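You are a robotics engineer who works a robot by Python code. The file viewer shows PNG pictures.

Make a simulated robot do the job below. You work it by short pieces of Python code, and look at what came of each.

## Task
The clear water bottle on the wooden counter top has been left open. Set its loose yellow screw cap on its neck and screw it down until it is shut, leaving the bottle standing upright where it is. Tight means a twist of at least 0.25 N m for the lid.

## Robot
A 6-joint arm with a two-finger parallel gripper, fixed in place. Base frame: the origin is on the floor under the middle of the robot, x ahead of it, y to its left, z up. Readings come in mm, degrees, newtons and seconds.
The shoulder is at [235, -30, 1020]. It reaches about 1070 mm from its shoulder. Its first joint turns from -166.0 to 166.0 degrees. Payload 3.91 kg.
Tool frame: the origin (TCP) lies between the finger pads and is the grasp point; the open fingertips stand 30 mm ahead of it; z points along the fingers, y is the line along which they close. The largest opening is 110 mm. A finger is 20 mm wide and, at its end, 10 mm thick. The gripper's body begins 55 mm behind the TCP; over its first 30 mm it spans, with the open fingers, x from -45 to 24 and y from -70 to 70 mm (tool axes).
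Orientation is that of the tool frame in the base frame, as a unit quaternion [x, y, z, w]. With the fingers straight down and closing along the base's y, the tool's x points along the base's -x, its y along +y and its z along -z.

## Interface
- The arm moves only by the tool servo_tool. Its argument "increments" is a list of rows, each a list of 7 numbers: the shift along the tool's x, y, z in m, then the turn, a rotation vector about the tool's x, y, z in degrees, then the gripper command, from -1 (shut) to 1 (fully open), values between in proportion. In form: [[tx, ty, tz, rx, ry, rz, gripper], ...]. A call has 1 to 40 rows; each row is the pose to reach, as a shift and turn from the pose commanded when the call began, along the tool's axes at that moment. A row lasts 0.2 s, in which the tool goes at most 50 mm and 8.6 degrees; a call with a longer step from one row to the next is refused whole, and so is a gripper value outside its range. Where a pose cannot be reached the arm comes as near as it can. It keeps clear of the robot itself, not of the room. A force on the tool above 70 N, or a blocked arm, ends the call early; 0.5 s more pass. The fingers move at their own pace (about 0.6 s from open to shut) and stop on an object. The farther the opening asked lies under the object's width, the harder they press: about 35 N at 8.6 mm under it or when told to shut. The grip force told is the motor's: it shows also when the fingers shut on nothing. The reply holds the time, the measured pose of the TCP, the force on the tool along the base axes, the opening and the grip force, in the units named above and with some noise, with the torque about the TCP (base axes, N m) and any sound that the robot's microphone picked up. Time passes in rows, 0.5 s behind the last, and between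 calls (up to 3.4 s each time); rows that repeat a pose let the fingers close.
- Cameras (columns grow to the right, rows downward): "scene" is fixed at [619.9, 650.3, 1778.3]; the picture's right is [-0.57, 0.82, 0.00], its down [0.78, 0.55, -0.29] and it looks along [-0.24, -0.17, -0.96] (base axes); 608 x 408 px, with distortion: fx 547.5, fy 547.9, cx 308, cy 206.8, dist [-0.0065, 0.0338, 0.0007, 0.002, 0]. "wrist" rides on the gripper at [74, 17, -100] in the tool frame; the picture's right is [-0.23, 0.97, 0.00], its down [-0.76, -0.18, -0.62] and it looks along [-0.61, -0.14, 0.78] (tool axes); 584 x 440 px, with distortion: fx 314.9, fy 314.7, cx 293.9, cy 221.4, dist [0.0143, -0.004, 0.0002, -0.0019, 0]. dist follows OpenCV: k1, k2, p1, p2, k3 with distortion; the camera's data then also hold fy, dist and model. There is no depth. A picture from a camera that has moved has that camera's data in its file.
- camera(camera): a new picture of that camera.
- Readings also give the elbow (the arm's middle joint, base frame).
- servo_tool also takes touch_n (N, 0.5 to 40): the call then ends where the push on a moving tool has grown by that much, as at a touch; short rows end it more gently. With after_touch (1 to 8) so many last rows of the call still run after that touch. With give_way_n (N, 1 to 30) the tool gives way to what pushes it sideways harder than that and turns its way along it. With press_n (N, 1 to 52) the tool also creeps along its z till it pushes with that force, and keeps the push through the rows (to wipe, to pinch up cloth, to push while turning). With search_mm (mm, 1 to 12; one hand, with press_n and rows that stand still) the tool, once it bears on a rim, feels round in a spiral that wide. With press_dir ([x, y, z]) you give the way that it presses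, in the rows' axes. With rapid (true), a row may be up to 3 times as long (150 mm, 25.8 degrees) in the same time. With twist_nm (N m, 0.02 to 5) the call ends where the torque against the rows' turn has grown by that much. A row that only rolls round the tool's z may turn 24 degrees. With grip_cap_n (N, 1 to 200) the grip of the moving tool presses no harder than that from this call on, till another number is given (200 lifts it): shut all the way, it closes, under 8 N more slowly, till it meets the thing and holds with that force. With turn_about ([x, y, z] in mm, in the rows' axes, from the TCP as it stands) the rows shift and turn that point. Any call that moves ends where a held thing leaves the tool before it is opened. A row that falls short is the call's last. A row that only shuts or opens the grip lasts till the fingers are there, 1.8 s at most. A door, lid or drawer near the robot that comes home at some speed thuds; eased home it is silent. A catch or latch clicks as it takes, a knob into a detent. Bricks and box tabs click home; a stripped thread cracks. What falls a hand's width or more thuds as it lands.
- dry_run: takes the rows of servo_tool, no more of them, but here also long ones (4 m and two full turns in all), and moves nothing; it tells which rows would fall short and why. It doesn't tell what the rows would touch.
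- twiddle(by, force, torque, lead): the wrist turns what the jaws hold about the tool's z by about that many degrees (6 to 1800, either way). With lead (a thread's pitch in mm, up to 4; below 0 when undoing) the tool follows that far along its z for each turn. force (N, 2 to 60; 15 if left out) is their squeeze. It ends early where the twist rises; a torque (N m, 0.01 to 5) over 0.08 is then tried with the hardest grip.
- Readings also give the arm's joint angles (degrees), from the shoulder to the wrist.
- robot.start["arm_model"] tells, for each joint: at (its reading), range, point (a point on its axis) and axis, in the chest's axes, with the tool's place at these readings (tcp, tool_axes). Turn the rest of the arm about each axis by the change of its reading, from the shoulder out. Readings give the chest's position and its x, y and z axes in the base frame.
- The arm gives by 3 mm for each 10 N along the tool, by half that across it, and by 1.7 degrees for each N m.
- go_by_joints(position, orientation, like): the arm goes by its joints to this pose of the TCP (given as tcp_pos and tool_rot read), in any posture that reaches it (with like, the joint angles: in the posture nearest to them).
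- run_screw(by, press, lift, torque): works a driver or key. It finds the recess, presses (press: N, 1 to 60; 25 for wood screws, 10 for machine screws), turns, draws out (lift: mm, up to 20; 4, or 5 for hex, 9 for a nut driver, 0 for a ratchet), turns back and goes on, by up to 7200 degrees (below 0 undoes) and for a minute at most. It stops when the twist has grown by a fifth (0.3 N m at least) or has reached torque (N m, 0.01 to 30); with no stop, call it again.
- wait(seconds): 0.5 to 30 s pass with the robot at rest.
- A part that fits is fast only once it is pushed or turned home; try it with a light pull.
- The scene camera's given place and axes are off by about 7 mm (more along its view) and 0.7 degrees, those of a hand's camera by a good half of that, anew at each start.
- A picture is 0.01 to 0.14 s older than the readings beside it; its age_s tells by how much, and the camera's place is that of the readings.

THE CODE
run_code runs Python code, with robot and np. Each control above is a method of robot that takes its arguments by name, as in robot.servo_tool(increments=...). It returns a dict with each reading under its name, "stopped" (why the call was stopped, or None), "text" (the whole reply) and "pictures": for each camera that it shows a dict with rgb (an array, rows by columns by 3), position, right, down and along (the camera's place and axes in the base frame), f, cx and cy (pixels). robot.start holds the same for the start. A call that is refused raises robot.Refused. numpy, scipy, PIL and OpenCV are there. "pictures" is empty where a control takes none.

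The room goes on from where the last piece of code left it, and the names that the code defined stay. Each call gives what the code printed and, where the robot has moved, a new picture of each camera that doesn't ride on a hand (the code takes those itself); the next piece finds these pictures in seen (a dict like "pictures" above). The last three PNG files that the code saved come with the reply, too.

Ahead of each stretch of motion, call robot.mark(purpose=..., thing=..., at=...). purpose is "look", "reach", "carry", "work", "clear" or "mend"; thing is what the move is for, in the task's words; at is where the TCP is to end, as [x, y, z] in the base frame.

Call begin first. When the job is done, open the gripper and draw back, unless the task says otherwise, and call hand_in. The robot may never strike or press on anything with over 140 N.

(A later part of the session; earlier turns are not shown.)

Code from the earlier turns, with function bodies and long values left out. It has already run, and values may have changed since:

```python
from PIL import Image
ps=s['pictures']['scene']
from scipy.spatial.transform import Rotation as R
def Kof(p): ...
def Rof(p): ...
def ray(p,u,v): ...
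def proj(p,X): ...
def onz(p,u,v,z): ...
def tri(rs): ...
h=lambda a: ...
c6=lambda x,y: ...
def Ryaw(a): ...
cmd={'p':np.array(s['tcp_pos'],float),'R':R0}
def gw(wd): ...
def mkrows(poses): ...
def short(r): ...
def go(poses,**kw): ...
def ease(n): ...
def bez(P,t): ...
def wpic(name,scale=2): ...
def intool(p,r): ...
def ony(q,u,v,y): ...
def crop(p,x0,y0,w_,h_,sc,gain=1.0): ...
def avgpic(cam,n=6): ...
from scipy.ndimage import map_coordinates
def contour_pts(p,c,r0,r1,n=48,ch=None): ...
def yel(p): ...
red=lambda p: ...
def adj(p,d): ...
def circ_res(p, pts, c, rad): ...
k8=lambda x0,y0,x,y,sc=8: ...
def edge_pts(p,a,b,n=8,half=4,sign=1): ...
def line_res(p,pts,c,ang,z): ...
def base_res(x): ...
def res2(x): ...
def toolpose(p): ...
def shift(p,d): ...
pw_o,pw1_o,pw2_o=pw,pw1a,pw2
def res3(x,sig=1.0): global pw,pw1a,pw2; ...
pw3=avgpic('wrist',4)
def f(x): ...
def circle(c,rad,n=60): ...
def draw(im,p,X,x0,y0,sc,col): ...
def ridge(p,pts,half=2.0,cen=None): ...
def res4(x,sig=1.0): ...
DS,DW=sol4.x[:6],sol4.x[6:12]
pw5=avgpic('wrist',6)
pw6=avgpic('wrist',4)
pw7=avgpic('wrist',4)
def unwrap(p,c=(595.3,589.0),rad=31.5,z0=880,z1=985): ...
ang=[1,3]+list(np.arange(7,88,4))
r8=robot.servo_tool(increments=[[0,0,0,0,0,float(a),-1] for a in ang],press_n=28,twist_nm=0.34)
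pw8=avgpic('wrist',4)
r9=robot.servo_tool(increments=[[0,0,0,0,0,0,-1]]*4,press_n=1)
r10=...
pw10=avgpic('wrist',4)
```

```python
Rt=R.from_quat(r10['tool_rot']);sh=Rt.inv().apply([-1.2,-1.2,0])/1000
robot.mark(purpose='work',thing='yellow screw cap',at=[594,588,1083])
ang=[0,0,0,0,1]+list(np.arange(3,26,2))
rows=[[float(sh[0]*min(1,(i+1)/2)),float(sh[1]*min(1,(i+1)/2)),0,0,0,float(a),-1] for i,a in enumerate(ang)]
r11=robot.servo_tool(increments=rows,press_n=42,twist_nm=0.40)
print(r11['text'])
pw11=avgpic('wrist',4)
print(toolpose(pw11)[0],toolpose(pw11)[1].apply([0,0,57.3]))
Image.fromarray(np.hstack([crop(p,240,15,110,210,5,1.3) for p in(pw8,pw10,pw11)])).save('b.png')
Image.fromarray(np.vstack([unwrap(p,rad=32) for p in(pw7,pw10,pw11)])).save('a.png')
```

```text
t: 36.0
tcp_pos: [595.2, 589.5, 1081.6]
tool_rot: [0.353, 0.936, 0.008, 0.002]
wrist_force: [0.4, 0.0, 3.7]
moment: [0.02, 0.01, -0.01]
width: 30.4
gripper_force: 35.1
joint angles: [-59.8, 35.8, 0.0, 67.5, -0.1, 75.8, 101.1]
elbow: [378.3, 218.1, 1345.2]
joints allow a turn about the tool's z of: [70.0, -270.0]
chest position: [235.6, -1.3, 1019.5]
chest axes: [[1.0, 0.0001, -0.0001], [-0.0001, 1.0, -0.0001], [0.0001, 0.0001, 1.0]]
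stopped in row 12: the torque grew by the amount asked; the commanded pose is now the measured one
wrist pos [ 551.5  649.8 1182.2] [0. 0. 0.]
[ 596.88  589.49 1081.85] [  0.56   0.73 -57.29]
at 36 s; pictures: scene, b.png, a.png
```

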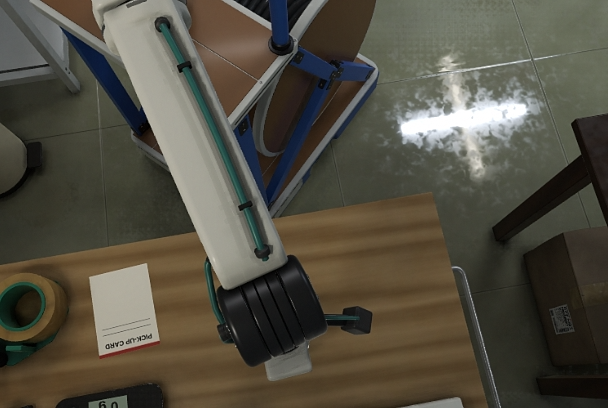

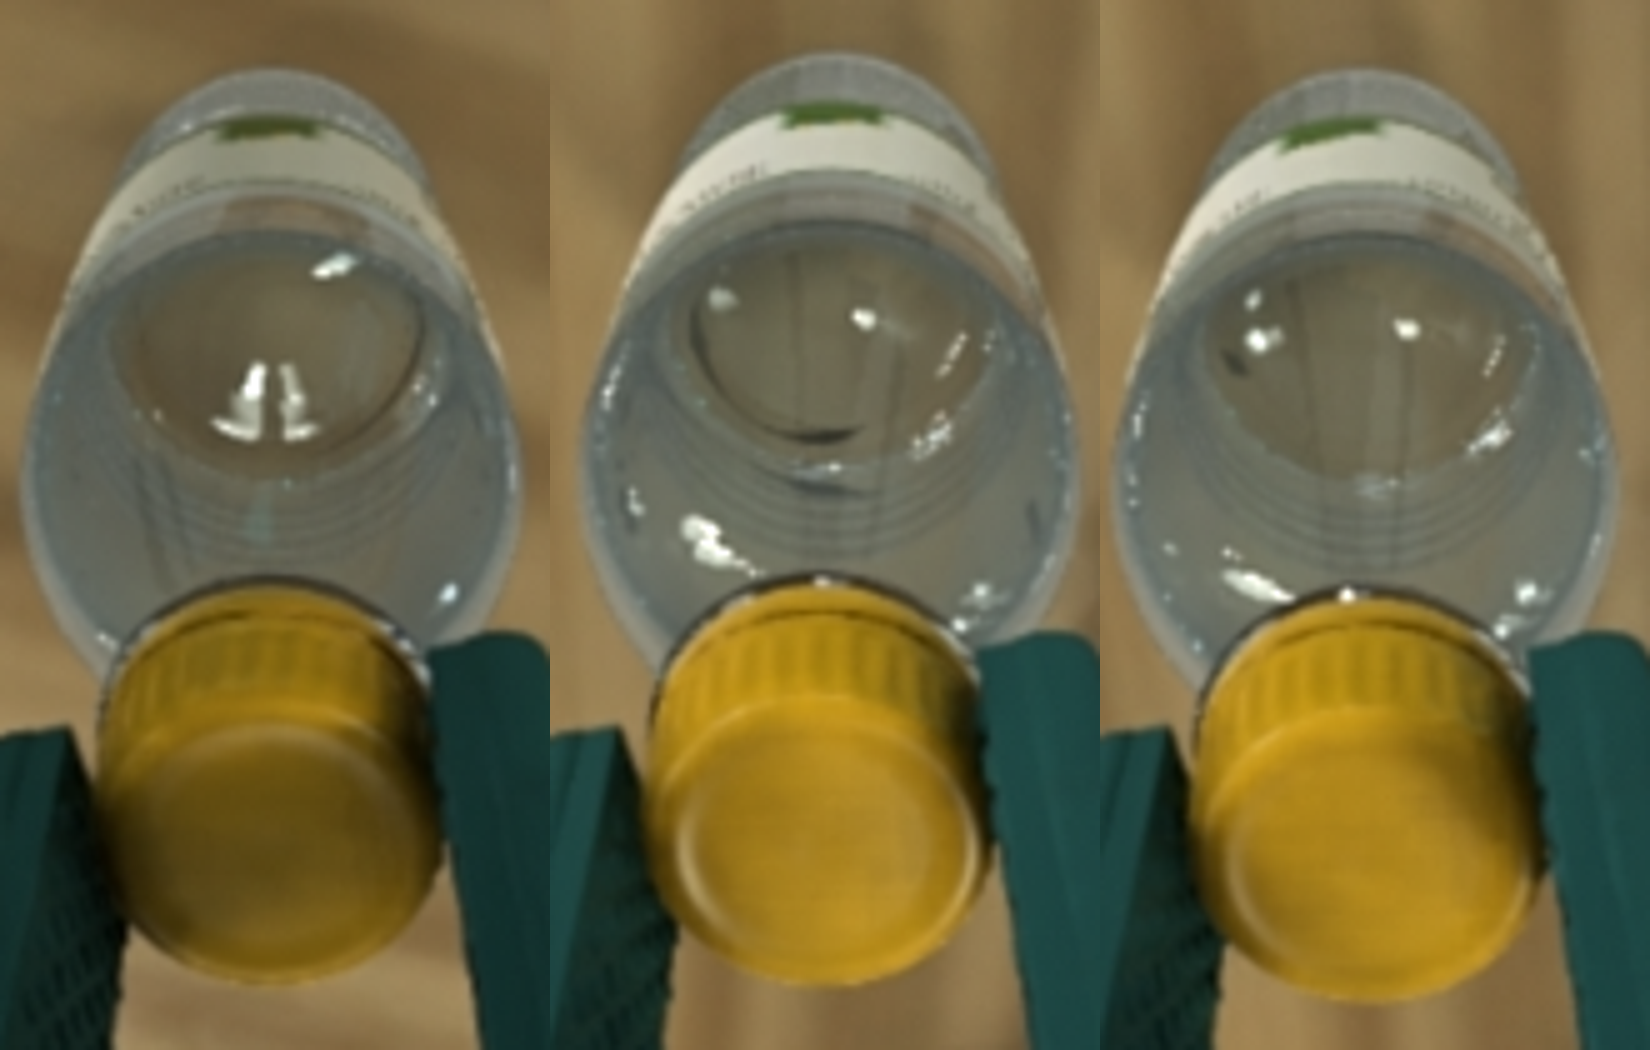

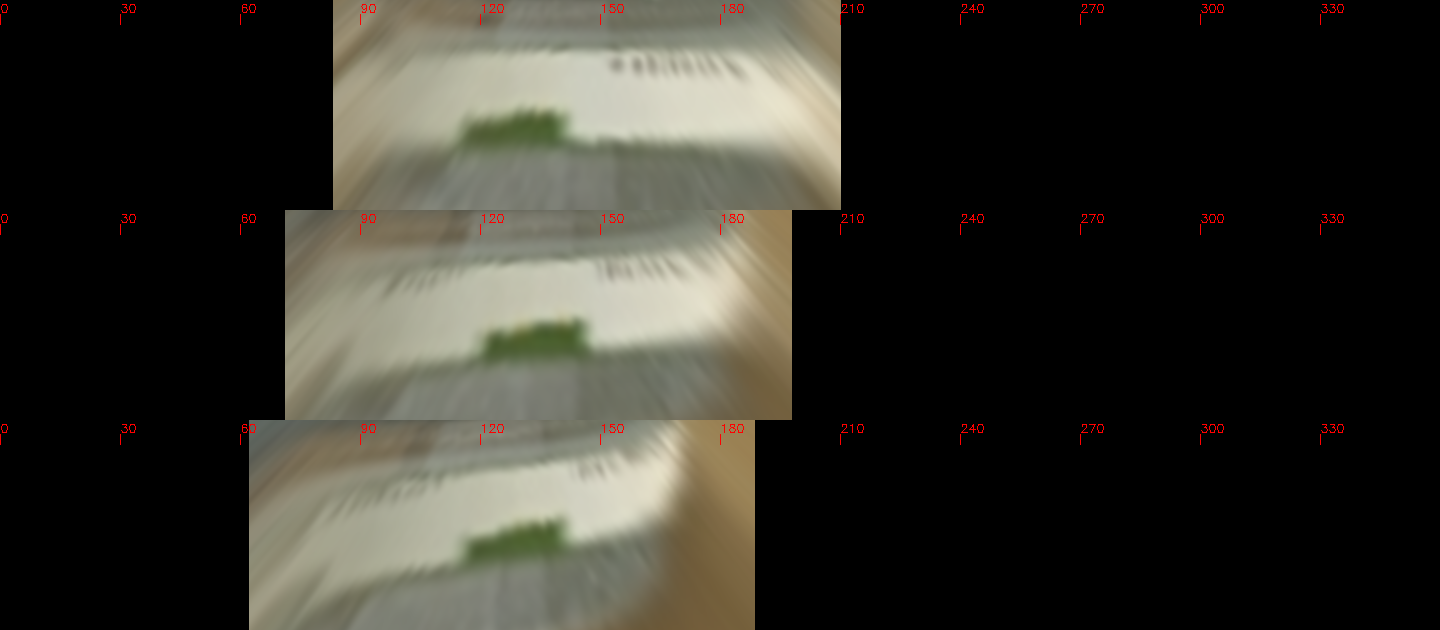

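```python
cmd['p']=np.array(r11['tcp_pos'],float);cmd['R']=R.from_quat(r11['tool_rot'])
p0=cmd['p'].copy();Rc=cmd['R'];end=np.array([485,595,1200.])
P3=[p0,p0+[0,0,80],[570,591,1195],end]
robot.mark(purpose='clear',thing='water bottle',at=end.tolist())
r12=go([(p0,Rc,gw(62))]+[(bez(P3,t),Rc,gw(62+48*min(1,t*1.5))) for t in ease(8)])
pw12=avgpic('wrist',4);ps12=avgpic('scene',4)
Image.fromarray(crop(pw12,0,0,584,440,2)).save('w12.png')
Image.fromarray(np.hstack([crop(ps,250,300,80,80,8,1.3),crop(ps12,250,300,80,80,8,1.3)])).save('b.png')
uv=proj(adj(pw12,DW),[595,589,1050])[0];print(uv)
Image.fromarray(crop(pw12,int(uv[0])-60,max(0,int(uv[1])-120),120,150,7,1.3)).save('a.png')
```

```text
t: 39.5
tcp_pos: [485.6, 596.5, 1198.8]
tool_rot: [0.353, 0.936, 0.008, 0.003]
wrist_force: [0.0, 0.2, 0.4]
moment: [0.03, 0.01, 0.0]
width: 109.5
gripper_force: 0.0
joint angles: [-68.3, 28.2, 0.0, 64.1, -0.3, 86.9, 109.6]
elbow: [322.4, 194.4, 1381.7]
joints allow a turn about the tool's z of: [60.0, -280.0]
chest position: [235.6, -1.3, 1019.5]
chest axes: [[1.0, -0.0001, -0.0001], [0.0001, 1.0, -0.0001], [0.0001, 0.0001, 1.0]]
wrist pos [ 440.8  657.8 1299.7] [0. 0. 0.]
scene pos [ 619.9  650.3 1778.3] [0. 0. 0.]
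[384.71 172.52]
at 40 s; pictures: scene, w12.png, b.png, a.png
```

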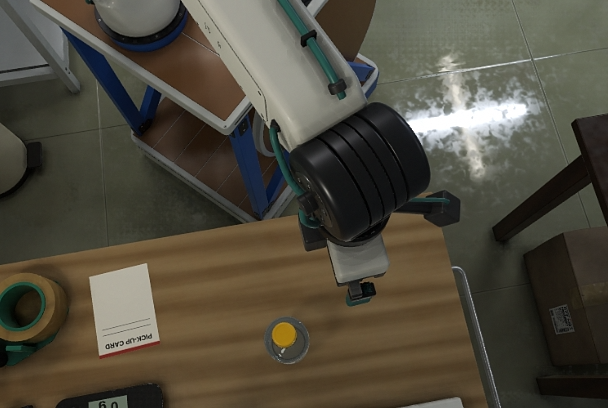

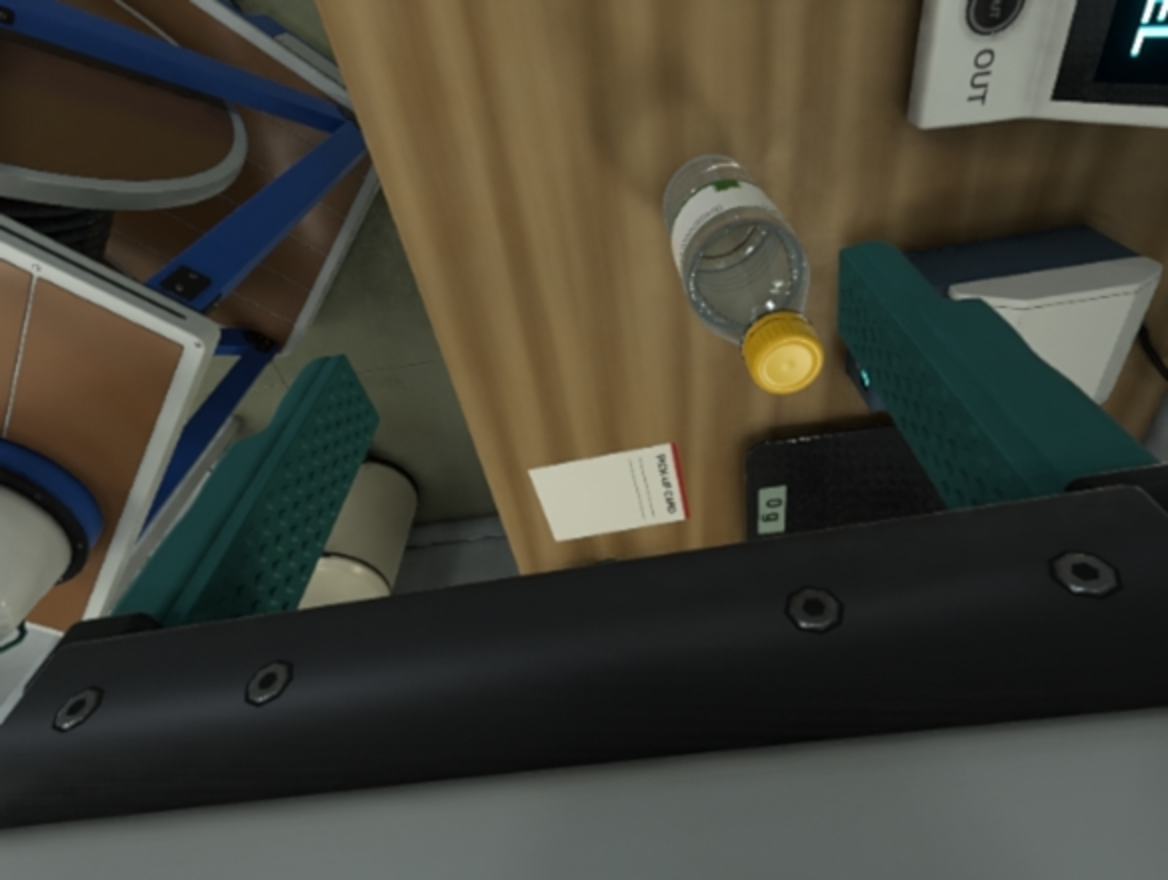

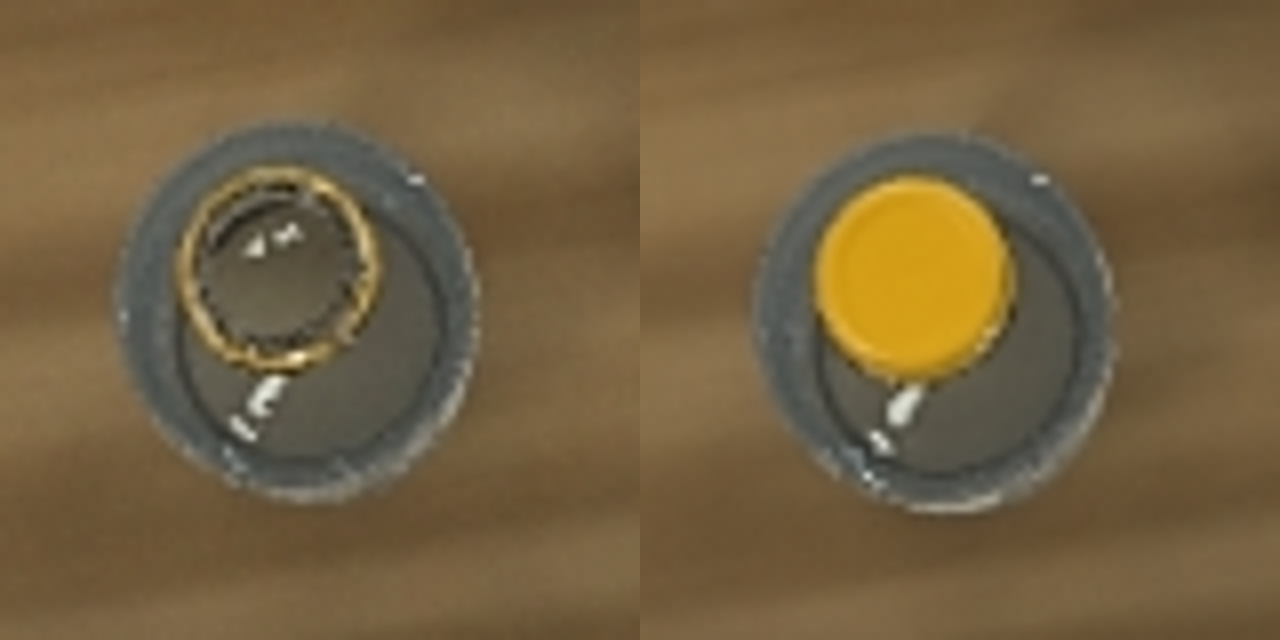

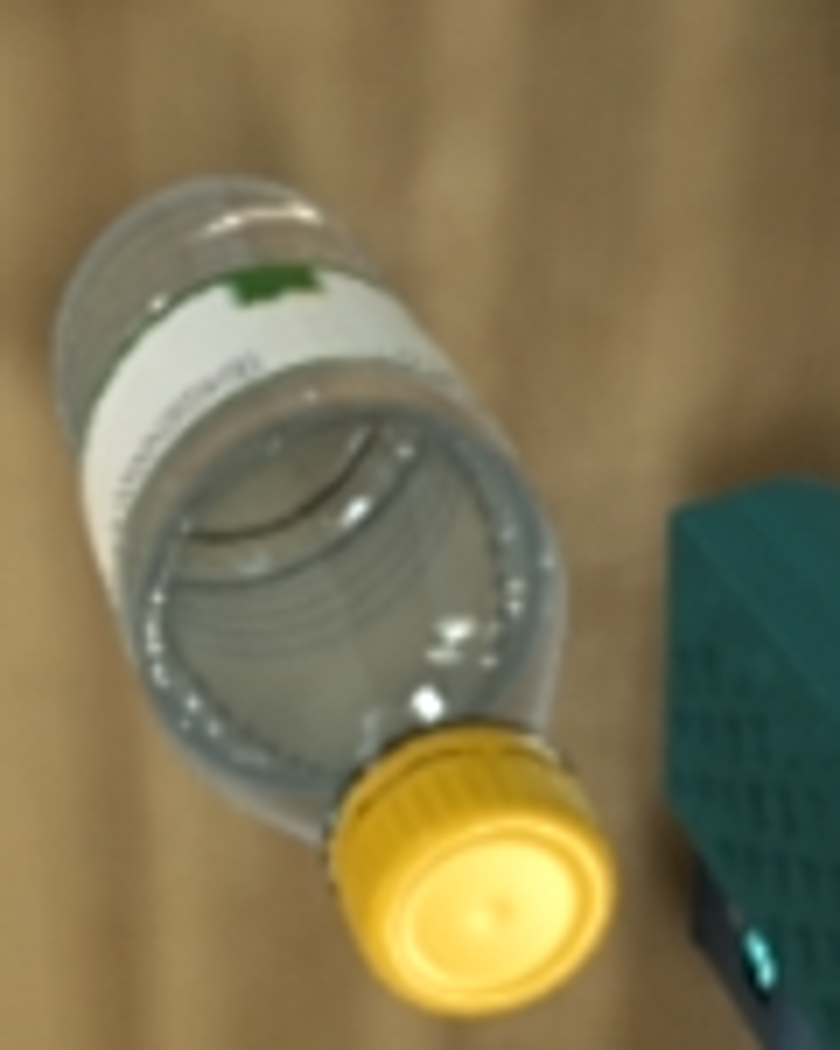

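Request:
hand_in()

```text
Handed in.
```

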